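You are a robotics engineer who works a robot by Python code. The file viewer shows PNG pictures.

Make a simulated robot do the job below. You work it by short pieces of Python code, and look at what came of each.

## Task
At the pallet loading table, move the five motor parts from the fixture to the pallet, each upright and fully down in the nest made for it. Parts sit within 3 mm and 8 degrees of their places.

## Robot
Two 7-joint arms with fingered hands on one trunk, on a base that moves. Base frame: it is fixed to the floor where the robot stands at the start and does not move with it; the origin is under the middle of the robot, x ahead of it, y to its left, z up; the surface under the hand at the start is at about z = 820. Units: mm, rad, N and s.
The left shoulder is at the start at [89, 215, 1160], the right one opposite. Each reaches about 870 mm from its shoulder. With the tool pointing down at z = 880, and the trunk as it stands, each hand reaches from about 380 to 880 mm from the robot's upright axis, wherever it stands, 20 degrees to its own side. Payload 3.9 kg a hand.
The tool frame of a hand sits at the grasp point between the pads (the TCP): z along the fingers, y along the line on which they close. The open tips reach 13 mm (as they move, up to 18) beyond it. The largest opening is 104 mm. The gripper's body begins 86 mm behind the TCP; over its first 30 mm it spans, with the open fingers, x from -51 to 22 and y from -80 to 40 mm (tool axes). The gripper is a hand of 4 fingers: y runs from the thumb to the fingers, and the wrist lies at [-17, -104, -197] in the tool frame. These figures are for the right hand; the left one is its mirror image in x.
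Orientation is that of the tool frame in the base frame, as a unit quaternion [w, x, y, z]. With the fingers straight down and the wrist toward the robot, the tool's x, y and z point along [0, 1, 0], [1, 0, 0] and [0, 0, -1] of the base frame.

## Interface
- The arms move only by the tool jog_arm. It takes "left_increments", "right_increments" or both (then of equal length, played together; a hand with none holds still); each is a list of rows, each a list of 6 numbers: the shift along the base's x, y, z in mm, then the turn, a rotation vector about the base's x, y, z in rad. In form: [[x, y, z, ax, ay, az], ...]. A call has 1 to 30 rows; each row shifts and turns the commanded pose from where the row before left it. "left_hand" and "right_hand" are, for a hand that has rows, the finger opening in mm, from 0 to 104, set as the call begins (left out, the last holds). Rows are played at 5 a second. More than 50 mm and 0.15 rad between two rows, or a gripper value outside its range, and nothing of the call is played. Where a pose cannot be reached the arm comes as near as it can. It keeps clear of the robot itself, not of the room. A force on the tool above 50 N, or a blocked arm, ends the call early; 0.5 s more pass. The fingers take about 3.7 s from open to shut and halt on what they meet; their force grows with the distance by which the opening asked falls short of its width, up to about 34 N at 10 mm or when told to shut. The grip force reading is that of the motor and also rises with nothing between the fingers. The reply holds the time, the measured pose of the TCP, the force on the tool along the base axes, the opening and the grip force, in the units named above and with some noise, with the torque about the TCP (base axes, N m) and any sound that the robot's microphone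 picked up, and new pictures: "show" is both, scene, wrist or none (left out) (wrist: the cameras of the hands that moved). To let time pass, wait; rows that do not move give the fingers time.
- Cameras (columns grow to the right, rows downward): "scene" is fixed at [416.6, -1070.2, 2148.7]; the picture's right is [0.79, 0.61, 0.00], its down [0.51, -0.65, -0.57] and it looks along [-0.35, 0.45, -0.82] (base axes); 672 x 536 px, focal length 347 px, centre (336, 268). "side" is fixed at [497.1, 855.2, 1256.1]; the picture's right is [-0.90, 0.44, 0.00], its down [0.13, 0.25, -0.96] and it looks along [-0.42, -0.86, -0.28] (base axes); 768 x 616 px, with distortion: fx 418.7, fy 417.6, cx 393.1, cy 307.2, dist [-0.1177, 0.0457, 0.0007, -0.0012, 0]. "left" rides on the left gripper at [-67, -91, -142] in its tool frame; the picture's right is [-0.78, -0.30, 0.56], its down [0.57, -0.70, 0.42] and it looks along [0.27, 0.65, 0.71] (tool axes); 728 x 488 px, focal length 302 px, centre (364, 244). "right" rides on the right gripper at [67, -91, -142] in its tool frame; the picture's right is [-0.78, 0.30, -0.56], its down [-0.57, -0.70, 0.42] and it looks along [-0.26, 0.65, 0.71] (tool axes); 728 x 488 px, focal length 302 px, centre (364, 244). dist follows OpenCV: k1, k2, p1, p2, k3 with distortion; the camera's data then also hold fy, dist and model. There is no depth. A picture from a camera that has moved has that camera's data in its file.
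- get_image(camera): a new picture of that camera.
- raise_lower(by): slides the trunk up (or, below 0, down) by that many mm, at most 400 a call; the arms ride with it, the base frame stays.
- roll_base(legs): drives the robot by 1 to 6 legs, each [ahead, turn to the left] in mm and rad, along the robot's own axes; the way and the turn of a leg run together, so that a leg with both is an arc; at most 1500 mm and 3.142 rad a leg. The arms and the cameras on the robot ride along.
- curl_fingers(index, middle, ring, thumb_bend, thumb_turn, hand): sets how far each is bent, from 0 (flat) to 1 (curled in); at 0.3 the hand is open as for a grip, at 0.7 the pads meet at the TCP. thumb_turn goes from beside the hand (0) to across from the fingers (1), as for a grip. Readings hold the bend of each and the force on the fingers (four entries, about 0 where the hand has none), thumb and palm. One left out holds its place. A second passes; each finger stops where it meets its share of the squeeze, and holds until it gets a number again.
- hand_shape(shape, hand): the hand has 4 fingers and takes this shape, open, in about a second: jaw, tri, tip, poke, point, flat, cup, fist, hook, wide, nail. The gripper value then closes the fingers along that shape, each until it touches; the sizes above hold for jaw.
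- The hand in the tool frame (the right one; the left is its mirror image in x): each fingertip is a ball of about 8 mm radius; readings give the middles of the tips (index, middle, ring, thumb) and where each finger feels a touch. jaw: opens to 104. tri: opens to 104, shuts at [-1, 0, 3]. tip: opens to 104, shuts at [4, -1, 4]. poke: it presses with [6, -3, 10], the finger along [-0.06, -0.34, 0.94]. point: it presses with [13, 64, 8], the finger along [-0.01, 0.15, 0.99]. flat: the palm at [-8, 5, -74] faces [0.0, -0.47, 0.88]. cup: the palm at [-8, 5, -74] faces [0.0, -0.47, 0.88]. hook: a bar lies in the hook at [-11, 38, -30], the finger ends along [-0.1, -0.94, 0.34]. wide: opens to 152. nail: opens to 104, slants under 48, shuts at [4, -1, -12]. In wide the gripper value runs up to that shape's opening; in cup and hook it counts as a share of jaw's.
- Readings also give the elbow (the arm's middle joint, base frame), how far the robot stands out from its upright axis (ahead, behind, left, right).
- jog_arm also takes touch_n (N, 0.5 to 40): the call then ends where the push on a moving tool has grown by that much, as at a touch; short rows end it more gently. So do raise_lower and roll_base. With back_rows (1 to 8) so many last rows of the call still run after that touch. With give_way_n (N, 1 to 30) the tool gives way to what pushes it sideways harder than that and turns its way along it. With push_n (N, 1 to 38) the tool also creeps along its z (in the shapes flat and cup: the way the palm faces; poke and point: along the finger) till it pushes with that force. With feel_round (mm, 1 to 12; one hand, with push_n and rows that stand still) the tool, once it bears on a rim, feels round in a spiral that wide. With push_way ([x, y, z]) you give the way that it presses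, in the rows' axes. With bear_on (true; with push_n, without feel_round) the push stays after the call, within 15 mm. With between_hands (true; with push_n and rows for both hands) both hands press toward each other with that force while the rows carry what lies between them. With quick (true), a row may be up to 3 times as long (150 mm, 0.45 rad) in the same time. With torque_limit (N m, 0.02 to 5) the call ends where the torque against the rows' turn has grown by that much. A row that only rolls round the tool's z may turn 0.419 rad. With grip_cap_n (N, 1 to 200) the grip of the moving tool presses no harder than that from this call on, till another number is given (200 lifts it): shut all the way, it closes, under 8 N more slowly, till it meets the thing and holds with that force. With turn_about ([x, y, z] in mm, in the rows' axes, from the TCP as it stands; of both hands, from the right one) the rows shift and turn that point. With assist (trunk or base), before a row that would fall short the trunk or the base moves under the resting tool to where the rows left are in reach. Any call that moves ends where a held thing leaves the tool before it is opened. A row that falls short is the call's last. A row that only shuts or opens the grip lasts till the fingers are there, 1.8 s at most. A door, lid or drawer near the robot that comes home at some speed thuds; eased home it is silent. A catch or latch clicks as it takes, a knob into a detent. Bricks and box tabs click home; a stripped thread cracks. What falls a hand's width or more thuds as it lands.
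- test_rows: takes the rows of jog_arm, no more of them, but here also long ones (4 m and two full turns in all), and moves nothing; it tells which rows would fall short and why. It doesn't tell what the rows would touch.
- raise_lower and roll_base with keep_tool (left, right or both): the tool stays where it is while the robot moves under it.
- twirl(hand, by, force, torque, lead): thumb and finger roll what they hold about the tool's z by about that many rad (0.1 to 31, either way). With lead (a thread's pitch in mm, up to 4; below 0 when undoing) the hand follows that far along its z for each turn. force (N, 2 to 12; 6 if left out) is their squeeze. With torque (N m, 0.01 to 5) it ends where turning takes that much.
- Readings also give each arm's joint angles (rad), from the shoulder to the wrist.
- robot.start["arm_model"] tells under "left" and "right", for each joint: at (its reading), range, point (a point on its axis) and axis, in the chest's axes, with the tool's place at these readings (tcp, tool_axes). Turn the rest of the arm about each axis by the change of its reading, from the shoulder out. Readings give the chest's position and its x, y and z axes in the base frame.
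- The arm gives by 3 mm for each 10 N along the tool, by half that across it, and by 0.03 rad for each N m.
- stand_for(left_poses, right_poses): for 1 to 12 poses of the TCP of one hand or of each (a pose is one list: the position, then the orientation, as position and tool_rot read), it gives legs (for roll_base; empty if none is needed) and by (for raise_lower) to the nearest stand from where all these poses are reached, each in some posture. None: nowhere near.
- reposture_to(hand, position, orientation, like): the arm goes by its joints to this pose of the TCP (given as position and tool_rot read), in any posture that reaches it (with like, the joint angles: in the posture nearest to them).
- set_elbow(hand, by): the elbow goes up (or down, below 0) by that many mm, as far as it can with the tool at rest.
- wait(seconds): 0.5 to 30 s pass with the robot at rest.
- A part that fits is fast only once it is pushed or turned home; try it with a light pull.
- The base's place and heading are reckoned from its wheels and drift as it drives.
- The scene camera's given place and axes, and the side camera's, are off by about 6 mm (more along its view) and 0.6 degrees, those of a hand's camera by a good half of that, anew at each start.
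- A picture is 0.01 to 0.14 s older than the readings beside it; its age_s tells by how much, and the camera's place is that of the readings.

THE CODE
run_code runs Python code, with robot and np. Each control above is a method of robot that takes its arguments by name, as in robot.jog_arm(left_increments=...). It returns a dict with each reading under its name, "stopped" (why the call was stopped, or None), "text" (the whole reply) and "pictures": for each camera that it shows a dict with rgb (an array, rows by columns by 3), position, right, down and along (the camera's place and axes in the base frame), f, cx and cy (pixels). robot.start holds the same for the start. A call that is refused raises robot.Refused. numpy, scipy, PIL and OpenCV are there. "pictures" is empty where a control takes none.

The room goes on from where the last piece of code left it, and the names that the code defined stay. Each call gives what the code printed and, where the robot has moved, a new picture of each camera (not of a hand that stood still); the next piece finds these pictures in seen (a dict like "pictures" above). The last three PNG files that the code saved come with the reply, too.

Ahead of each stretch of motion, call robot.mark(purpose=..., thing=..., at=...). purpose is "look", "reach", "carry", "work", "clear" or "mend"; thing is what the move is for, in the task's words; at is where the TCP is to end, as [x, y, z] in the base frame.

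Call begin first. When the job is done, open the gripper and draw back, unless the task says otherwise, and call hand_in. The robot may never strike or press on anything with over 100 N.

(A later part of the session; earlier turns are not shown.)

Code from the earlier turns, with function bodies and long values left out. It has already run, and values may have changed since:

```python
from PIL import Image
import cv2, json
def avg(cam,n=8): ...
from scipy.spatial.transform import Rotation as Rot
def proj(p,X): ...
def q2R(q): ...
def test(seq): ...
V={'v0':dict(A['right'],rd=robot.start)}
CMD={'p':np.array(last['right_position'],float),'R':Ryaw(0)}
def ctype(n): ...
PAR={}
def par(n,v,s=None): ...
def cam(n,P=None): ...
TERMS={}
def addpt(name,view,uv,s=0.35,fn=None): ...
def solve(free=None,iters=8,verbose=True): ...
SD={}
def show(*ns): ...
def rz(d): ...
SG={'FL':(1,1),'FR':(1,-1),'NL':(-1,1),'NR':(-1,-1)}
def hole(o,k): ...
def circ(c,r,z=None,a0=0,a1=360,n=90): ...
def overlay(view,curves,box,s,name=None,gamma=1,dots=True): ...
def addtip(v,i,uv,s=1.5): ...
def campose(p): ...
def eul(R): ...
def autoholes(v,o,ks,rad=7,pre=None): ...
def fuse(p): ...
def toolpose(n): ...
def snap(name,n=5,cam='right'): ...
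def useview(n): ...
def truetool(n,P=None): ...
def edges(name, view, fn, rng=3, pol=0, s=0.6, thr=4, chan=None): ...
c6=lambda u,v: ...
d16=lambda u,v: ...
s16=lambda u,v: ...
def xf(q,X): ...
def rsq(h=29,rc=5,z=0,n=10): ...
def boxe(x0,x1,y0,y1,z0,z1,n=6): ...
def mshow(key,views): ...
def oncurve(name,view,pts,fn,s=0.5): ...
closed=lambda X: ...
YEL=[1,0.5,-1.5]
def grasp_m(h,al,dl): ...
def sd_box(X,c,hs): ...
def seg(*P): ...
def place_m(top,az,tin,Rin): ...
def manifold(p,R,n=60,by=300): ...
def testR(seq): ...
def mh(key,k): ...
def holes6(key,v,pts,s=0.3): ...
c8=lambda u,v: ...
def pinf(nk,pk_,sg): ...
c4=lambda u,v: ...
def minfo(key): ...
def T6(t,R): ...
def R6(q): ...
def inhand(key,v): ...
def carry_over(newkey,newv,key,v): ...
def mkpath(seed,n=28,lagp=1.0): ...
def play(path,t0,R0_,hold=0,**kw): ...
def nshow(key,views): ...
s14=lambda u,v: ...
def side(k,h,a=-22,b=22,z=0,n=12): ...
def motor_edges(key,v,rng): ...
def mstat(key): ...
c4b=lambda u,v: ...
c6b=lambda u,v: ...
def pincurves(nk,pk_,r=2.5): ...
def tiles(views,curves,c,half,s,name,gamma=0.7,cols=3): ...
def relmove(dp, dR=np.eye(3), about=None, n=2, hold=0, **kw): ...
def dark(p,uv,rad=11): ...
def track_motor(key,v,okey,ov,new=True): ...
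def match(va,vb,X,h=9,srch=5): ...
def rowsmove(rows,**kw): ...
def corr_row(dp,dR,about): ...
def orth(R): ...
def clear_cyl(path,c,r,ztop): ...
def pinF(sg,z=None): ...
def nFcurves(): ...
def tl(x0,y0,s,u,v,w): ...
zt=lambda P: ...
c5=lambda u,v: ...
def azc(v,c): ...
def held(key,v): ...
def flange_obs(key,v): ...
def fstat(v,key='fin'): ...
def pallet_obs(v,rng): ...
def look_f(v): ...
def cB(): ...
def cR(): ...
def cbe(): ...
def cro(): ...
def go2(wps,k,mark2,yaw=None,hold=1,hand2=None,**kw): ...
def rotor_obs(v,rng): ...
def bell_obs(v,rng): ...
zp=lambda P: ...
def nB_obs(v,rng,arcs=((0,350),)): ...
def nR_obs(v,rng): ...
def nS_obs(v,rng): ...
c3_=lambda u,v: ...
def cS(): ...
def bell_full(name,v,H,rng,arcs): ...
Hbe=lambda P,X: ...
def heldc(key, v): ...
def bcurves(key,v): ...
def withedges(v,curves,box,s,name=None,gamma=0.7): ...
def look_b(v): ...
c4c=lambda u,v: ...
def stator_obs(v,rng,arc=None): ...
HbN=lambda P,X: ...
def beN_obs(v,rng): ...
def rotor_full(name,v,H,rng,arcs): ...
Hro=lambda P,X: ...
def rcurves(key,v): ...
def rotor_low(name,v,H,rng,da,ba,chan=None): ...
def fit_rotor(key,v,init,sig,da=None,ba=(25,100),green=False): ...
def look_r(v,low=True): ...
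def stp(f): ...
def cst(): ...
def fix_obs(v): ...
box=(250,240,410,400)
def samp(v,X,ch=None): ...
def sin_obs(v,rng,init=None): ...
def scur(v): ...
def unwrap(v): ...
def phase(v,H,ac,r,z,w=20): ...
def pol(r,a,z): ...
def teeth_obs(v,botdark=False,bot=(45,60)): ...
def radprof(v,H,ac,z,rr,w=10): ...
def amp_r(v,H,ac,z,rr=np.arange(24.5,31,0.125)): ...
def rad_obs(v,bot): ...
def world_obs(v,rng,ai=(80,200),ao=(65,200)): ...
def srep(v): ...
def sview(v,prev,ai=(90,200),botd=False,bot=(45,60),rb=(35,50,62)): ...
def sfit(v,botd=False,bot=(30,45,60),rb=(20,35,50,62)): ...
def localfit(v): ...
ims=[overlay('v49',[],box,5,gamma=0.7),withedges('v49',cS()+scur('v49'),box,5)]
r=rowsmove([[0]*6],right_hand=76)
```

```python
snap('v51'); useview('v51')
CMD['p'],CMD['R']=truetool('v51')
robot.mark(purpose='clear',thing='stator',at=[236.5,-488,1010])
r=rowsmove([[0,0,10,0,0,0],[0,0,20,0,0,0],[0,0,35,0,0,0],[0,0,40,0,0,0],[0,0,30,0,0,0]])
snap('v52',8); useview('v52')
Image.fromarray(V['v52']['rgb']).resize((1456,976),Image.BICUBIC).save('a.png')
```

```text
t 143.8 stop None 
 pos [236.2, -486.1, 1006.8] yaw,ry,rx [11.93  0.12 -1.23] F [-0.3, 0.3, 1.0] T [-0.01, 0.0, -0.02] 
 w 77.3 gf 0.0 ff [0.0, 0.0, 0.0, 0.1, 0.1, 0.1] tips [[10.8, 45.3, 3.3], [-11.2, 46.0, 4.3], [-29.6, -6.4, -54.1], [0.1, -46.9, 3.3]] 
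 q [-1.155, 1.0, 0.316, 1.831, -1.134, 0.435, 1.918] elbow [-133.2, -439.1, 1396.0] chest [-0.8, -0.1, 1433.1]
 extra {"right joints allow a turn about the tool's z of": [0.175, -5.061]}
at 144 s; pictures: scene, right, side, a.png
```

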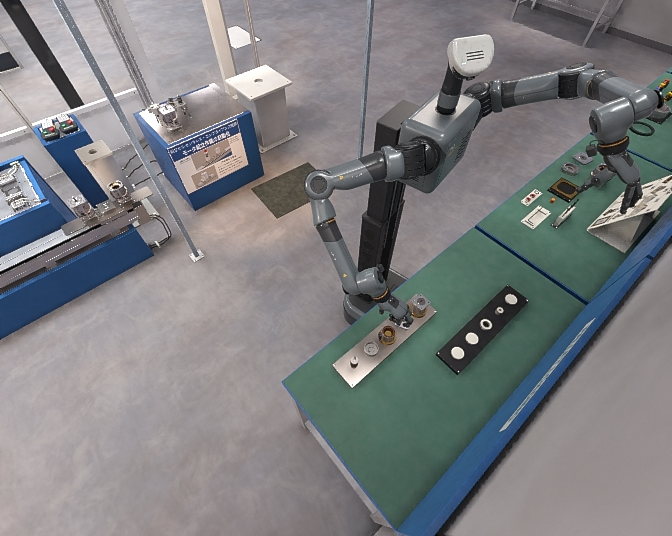

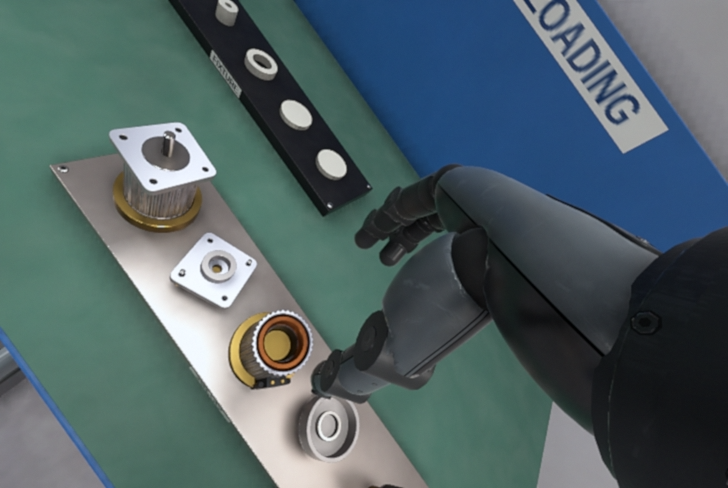

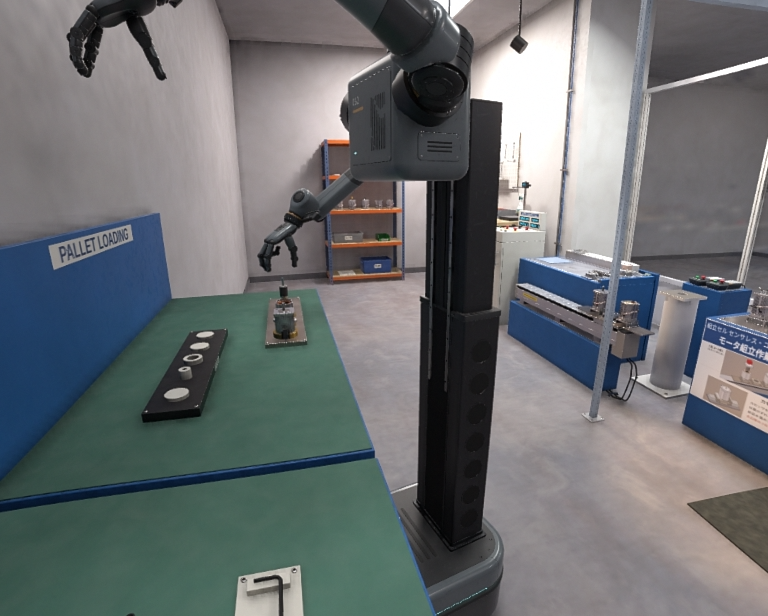

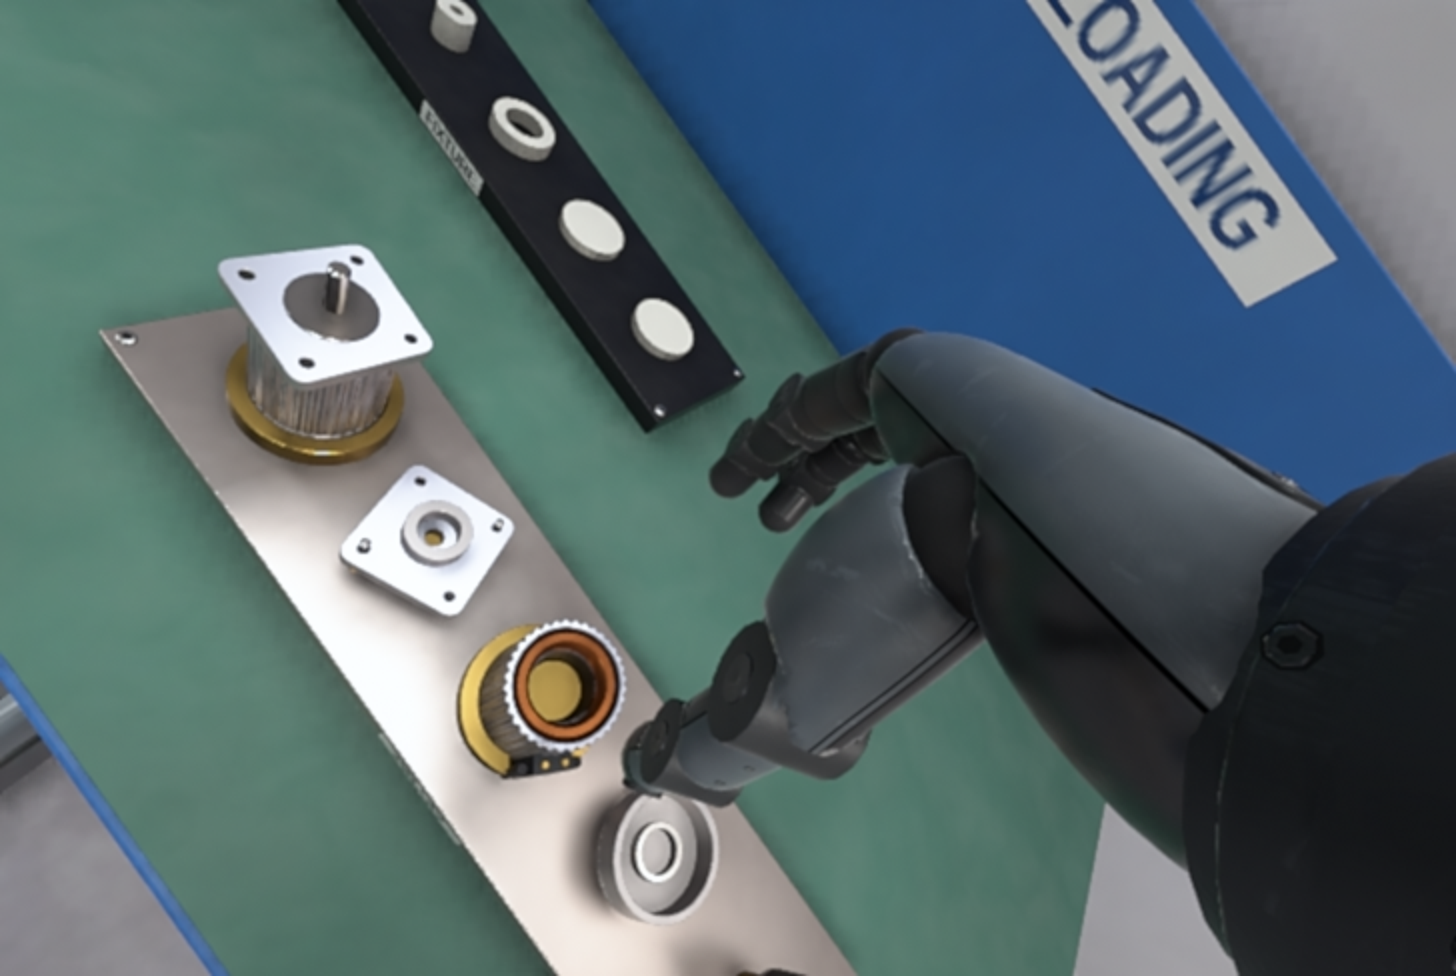

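```python
par('stN',[235.8,-489.2,883.3],[3,3,3])
VS=['v47','v48','v49','v51','v52']
for v in['v51','v52']:
    for rng in(2.5,1.5):
        beN_obs(v,rng)
        a=azc(v,PAR['nS']); edges('nSob',v,lambda P,a=a:circ(P['nS'],P['nSd'][1],z=P['pcFL'][2],a0=a-45,a1=a+35,n=12),rng,pol=1)
        a=azc(v,PAR['nM']); edges('nMob',v,lambda P,a=a:circ(P['nM'],P['nMr'][1],z=P['pcFL'][2],a0=a-70,a1=a+70,n=16),rng,pol=1)
        solve(['dv'+v],verbose=False)
for rng in(2,1.2):
    edges('stN','v52',lambda P:circ(P['stN'],P['str'][0],a1=350,n=36),rng,pol=1,thr=8)
    edges('stN','v51',lambda P:circ(P['stN'],P['str'][0],a0=-10,a1=180,n=20),rng,pol=1,thr=8)
    solve(['stN'],verbose=False)
show('stN')
for o,vs in(('flN',VS),('moN',['v47','v52'])):
    for k in SG:
        X=hole(o,k)(PAR); out=[]
        for v in vs:
            u=proj(cam(v),X)
            try: out.append(np.round(dark(V[v],u,7)-u,1).tolist())
            except Exception as e: out.append(None)
        print(o,k,np.round(X,1),out)
def flc():
    q=PAR['flN']; return [circ(hole('flN',k)(PAR),2.75,n=14) for k in SG]
tiles(['v49','v47','v52'],[],np.array([254.6,-399.6,850]),70,4,'a.png',gamma=0.8)
tiles(['v49','v47','v52'],nFcurves()+flc(),np.array([254.6,-399.6,850]),70,4,'b.png',gamma=0.8)
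ps,_=avg('scene',8); pd,_=avg('side',8)
A=cv2.resize(ps['rgb'][280:400,320:450],None,fx=6,fy=6,interpolation=cv2.INTER_CUBIC); B=cv2.resize(pd['rgb'][270:360,250:320],None,fx=8,fy=8,interpolation=cv2.INTER_CUBIC); C_=cv2.resize(V['v52']['rgb'][290:410,215:325],None,fx=6,fy=6,interpolation=cv2.INTER_CUBIC)
Image.fromarray(np.hstack([A,B,C_])).save('c.png')
```

```text
stN [ 235.41 -488.97  882.94] +- [0.23 0.11 0.38]
flN FL [ 270.4 -374.5  852.3] [[-0.3, -1.2], [-0.2, -1.2], [-0.2, -1.5], [-0.2, -1.5], [-0.6, -0.7]]
flN FR [ 279.9 -415.4  852.3] [[-0.1, -1.6], [0.1, -1.7], [0.5, -2.2], [0.9, -2.2], [-0.2, -0.4]]
flN NL [ 229.5 -384.   852.3] [[-0.7, -1.2], [0.1, -1.5], [0.0, -1.7], [-0.3, -0.3], [-0.5, 0.0]]
flN NR [ 239.  -424.9  852.3] [[-0.0, -1.0], [0.1, -1.2], [0.2, -1.5], [0.1, -1.4], [-0.2, -0.4]]
moN FL [ 289.  -333.7  908.9] [[0.1, 0.2], [-0.1, 0.2]]
moN FR [ 248.1 -324.3  908.9] [[0.2, 0.3], [-0.2, 0.1]]
moN NL [ 298.4 -292.8  908.9] [[-3.1, 0.4], [-0.2, 0.2]]
moN NR [ 257.5 -283.4  908.9] [[0.2, 0.5], [-0.3, 0.3]]
at 144 s; pictures: a.png, b.png, c.png
```

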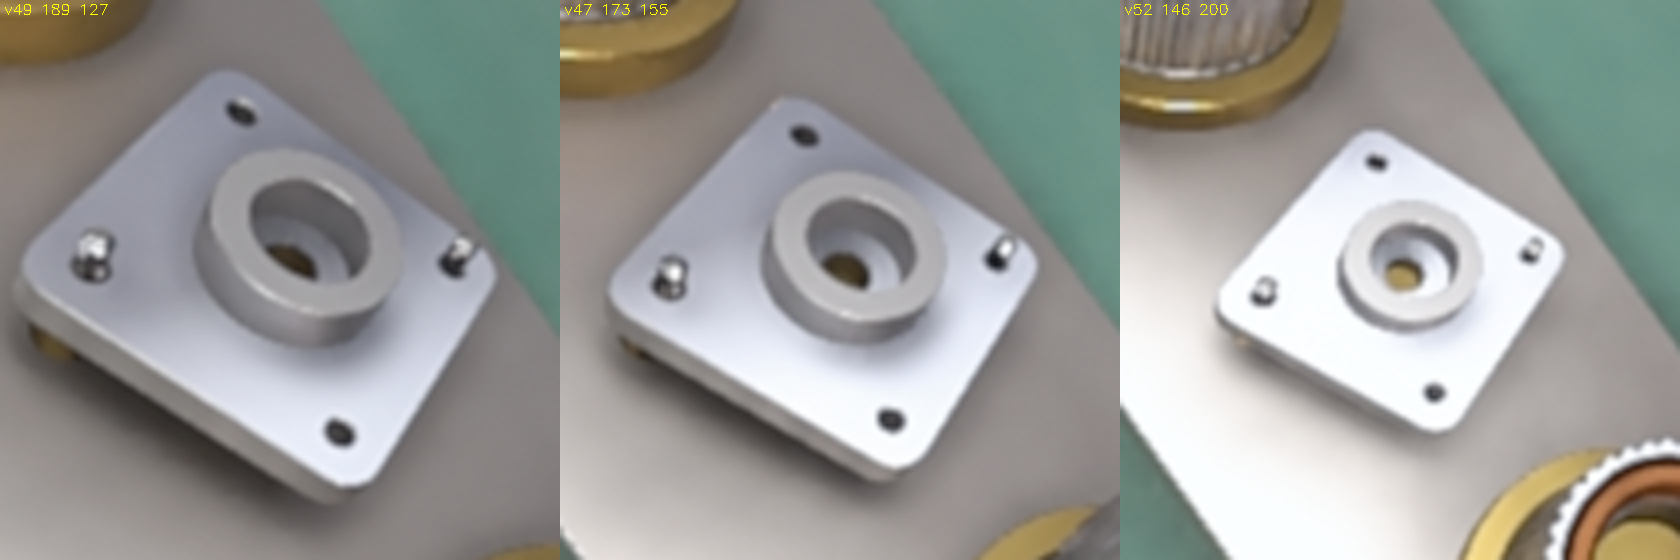

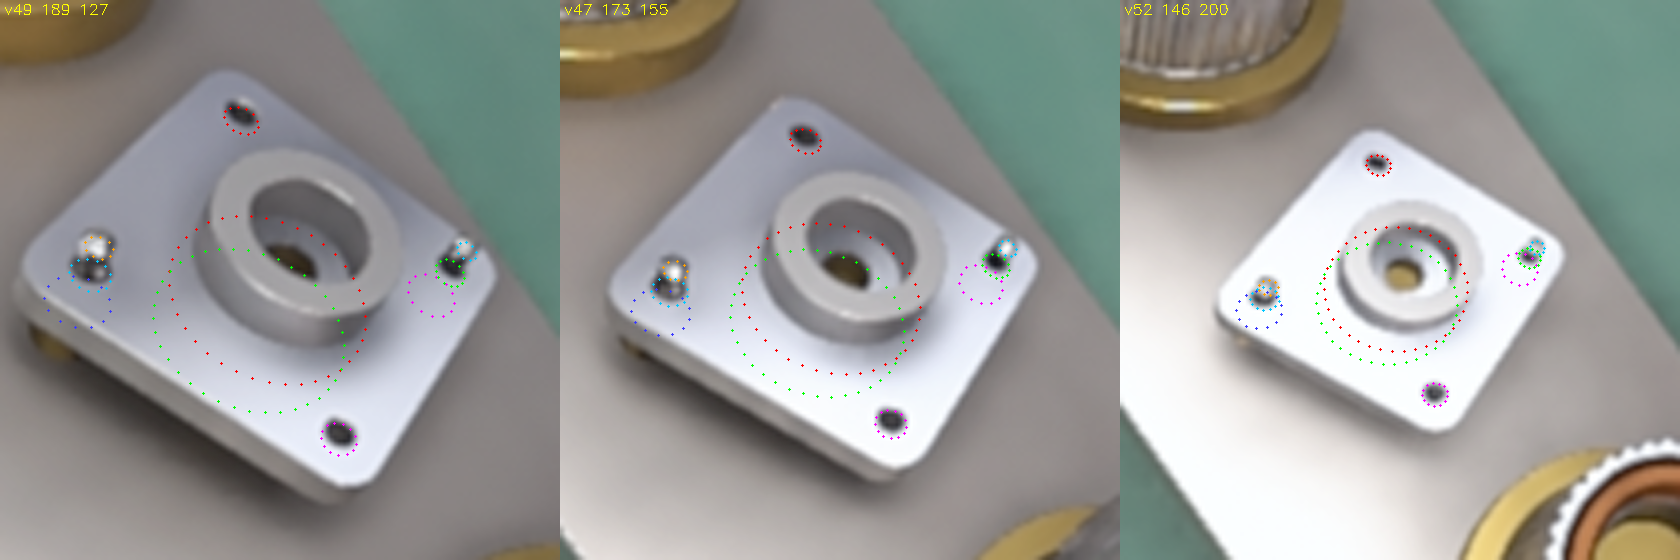

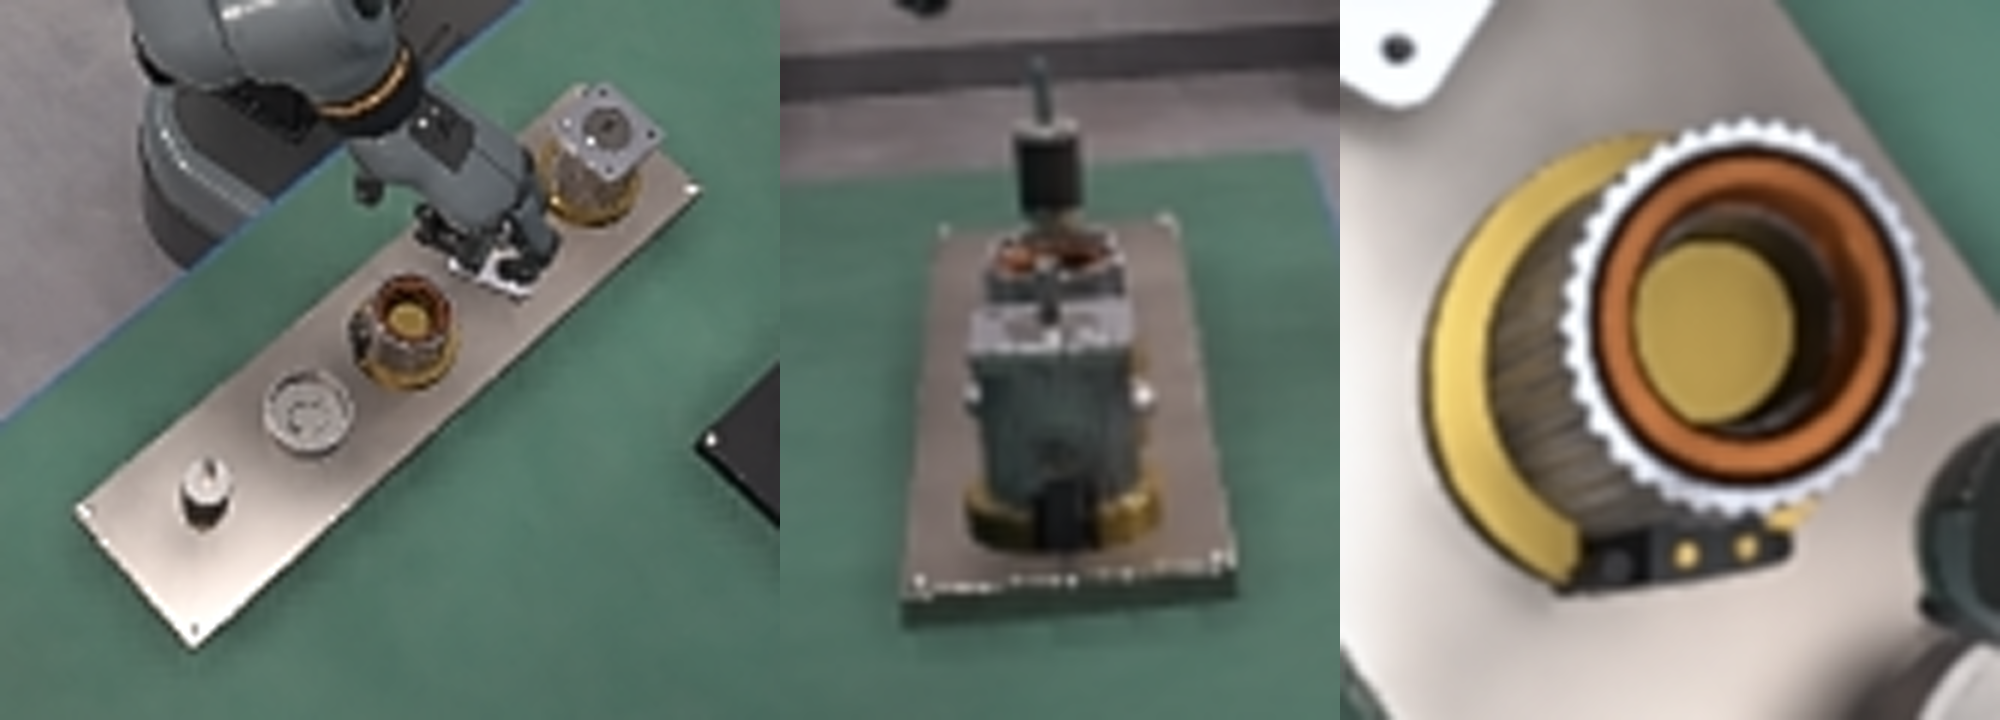

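```python
print([k for k in TERMS if isinstance(k,tuple) and (k[0].startswith('nF') or k[0].startswith('postF') or k[0].startswith('flN') or k[0].startswith('pinF') or k[0].startswith('ped'))])
show('nF','nFd','flN','pedF','pedM','fl','pil','mdim','nB')
vis=[]
for v in V:
    if ctype(v)=='R':
        try:
            c=cam(v); u=proj(c,np.array([254.6,-399.6,845])); d=c['position']-[254.6,-399.6,845]
            if 20<u[0]<708 and 20<u[1]<468: vis.append(v); print(v,np.round(u),round(np.linalg.norm(d)),'elev',round(np.degrees(np.arcsin(d[2]/np.linalg.norm(d)))),'az',round(np.degrees(np.arctan2(d[1],d[0]))),'dv' if 'dv'+v in PAR else '')
        except Exception as e: pass
tiles(vis[:18],[],np.array([254.6,-399.6,845]),60,2,'a.png',cols=6)
tiles(vis[18:],[],np.array([254.6,-399.6,845]),60,2,'b.png',cols=6)
```

```text
[('flNL', 'v2'), ('flNR', 'v2'), ('flNL', 'v3'), ('flNR', 'v3'), ('flNL', 'v4'), ('flNR', 'v4'), ('flNL', 'v5'), ('flNR', 'v5'), ('flNL', 'v6'), ('flNR', 'v6'), ('flNL', 'v7'), ('flNR', 'v7'), ('flNL', 'v10'), ('flNR', 'v10'), ('flNL', 'v17'), ('flNL', 'v18'), ('pinF1', 'v0'), ('postF1', 'v0'), ('pinF2', 'v5'), ('postF2', 'v5'), ('pinF2', 'v6'), ('postF2', 'v6'), ('pinF2', 'v16'), ('postF2', 'v16'), ('postF2', 'v20'), ('pedF', 'v20'), ('pedF', 'v21'), ('pedF', 'v22'), ('pedM', 'v6'), ('pedM', 'v7'), ('pedM', 'v10'), ('pedM', 'v12'), ('pedM', 'v13'), ('pedFxy', '')]
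nF [ 254.56 -399.56  844.51  -32.03] +- [0.27 0.26 0.38 0.31]
nFd [ 16.06 859.47] +- [0.15 0.53]
flN [ 254.69 -399.73  852.3    13.06] +- [0.3 0.3 3.  0.6]
pedF [ 511.31 -293.56  848.29   24.7 ] +- [1.92 0.47 0.97 0.18]
pedM [ 492.88 -383.65  847.28   24.31] +- [0.24 0.32 0.39 0.07]
fl [ 511.69 -293.47  855.35  -11.78] +- [0.22 0.24 0.33 0.06]
pil [17.24  0.85] +- [0.04 0.05]
mdim [28.97  6.91 61.04 74.16 28.23 24.2 ] +- [0.05 0.17 0.27 0.31 0.29 0.15]
nB [ 216.89 -579.26  845.07] +- [0.3  0.38 0.48]
v5 [398. 380.] 333 elev 50 az 53 dv
v6 [457. 355.] 380 elev 38 az 35 dv
v7 [519. 341.] 337 elev 28 az 36 dv
v8 [520. 345.] 334 elev 28 az 35 dv
v9 [499. 347.] 342 elev 31 az 35 
v10 [499. 346.] 342 elev 31 az 35 dv
v11 [481. 272.] 257 elev 48 az 125 dv
v12 [481. 265.] 251 elev 47 az 124 dv
v13 [478. 253.] 242 elev 45 az 124 dv
v14 [477. 241.] 233 elev 43 az 124 dv
v15 [477. 241.] 234 elev 43 az 124 dv
v16 [459. 324.] 316 elev 59 az 141 dv
v20 [330. 316.] 214 elev 58 az 158 dv
v21 [339. 313.] 202 elev 57 az 157 dv
v22 [352. 307.] 189 elev 54 az 157 dv
v23 [352. 307.] 189 elev 54 az 157 dv
v24 [352. 306.] 188 elev 54 az 157 dv
w42 [276. 379.] 223 elev 70 az 139 
w51 [ 43. 287.] 229 elev 69 az -136 dv
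v43 [593. 362.] 629 elev 21 az 56 dv
v44 [617. 355.] 619 elev 18 az 56 dv
v45 [617. 356.] 619 elev 18 az 56 dv
v46 [599. 359.] 624 elev 20 az 56 dv
v47 [242. 229.] 246 elev 58 az -160 dv
v48 [244. 222.] 236 elev 58 az -162 dv
v49 [257. 201.] 215 elev 53 az -161 dv
v50 [257. 201.] 214 elev 53 az -161 dv
v51 [257. 201.] 215 elev 53 az -161 dv
v52 [216. 272.] 330 elev 67 az -162 dv
at 144 s; pictures: a.png, b.png
```

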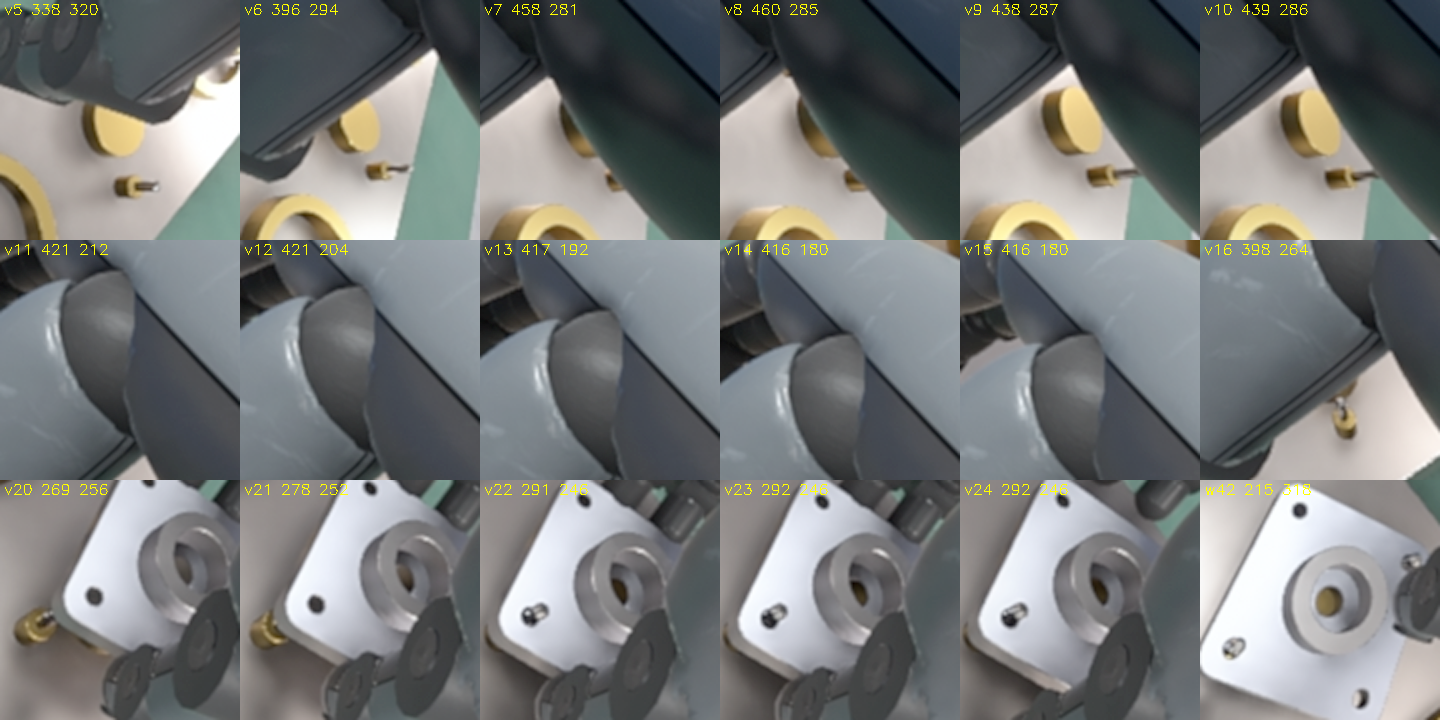

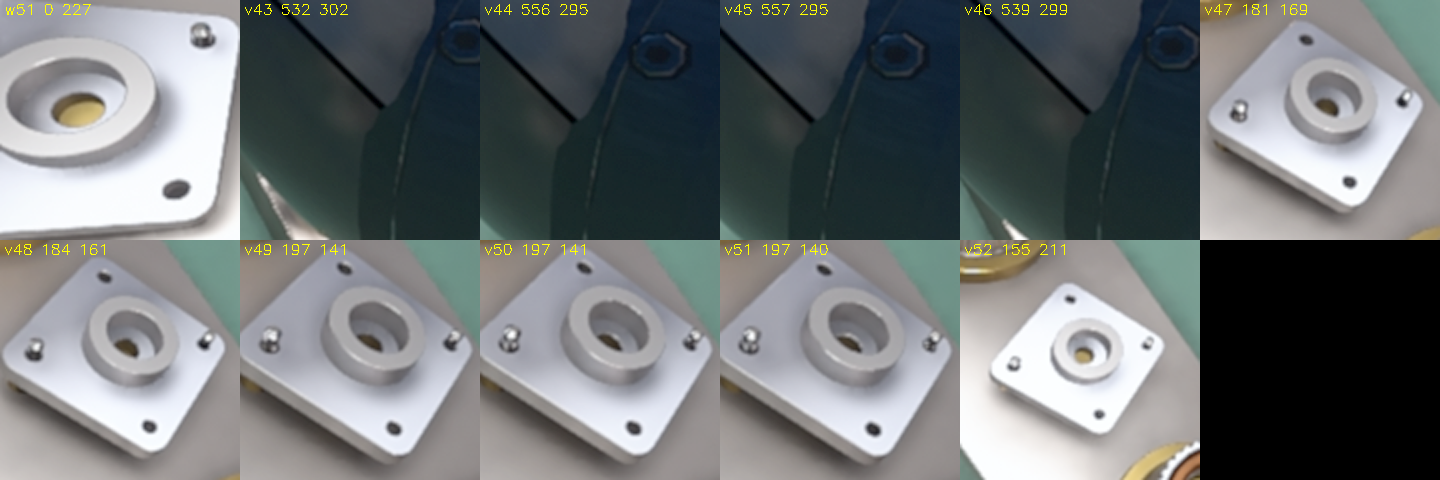

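```python
par('pad',[254.56,-399.56,845,834.1,16.0],[1,1,3,0.01,1])
for rng in(2,1.2):
    for v in['v10','v5']:
        a=azc(v,PAR['pad'])
        d1=edges('padb',v,lambda P,a=a:circ(P['pad'],P['pad'][4],z=P['pad'][3],a0=a-50,a1=a+65,n=14),rng,pol=1,thr=5)
        d2=edges('padn',v,lambda P,a=a:circ(P['pad'],P['pad'][4],a0=a-50,a1=a+65,n=14),rng,pol=-1,thr=5)
        d3=edges('padf',v,lambda P,a=a:circ(P['pad'],P['pad'][4],a0=a+100,a1=a+(260 if v=='v10' else 170),n=16),rng,pol=-1,chan=YEL,thr=5)
    solve(['pad'],verbose=False)
show('pad')
# flange 6-dof from its straight top edges and free holes
par('fl6',[254.6,-399.6,853.3,0,0,np.radians(13)],[0.5,0.5,3,0.05,0.05,0.03])
def F6(P,X): q=P['fl6']; return np.asarray(X,float)@(Rot.from_rotvec([q[3],q[4],0]).as_matrix()@Rot.from_rotvec([0,0,q[5]]).as_matrix()).T+q[:3]
for rng in(2,1.2):
    for v in['v47','v49','v51','v52']:
        for k in('FL','NR'):
            f=lambda P,k=k:F6(P,[SG[k][0]*P['hp'][0],SG[k][1]*P['hp'][0],0]); addpt('fl6'+k,v,dark(V[v],proj(cam(v),f(PAR)),7),fn=f)
        for j in(0,1):
            edges('fl6e%d'%j,v,lambda P,j=j:F6(P,np.c_[np.full(8,P['mdim'][0]),np.linspace(-22,22,8),np.zeros(8)]@rz(90*j).T),rng,pol=-1,thr=4)
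    solve(['fl6'],verbose=False)
print(PAR['fl6'][:3],np.degrees(PAR['fl6'][3:]),SD['fl6'][:3],np.degrees(SD['fl6'][3:]))
q=PAR['pad']; A=withedges('v10',[circ(q,q[4]),circ(q,q[4],q[3])],(465,315,545,395),9)
sq=np.vstack([np.c_[np.full(20,PAR['mdim'][0]),np.linspace(-25,25,20),np.zeros(20)]@rz(90*j).T for j in range(4)])
B=withedges('v51',[F6(PAR,sq),F6(PAR,sq-[0,0,6.91])],(185,130,329,274),5)
Image.fromarray(np.hstack([A,B])).save('a.png')
```

```text
pad [ 255.23 -399.47  845.53  834.1    16.24] +- [0.17 0.21 0.2  0.01 0.13]
[ 254.54 -399.32  853.54] [-0.08 -0.17 13.22] [0.23 0.11 0.34] [0.41 0.35 0.17]
at 144 s; pictures: a.png
```

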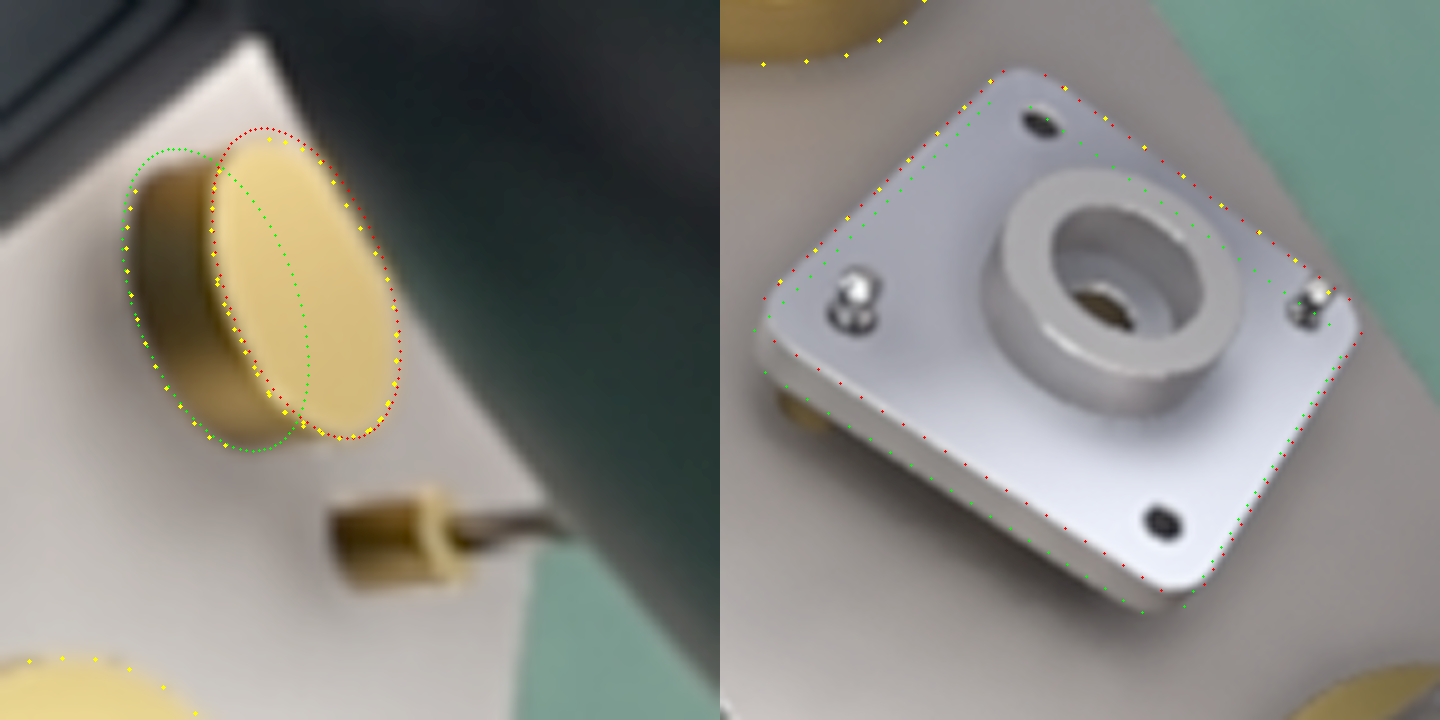

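Request:
hand_in()

```text
Handed in.
```

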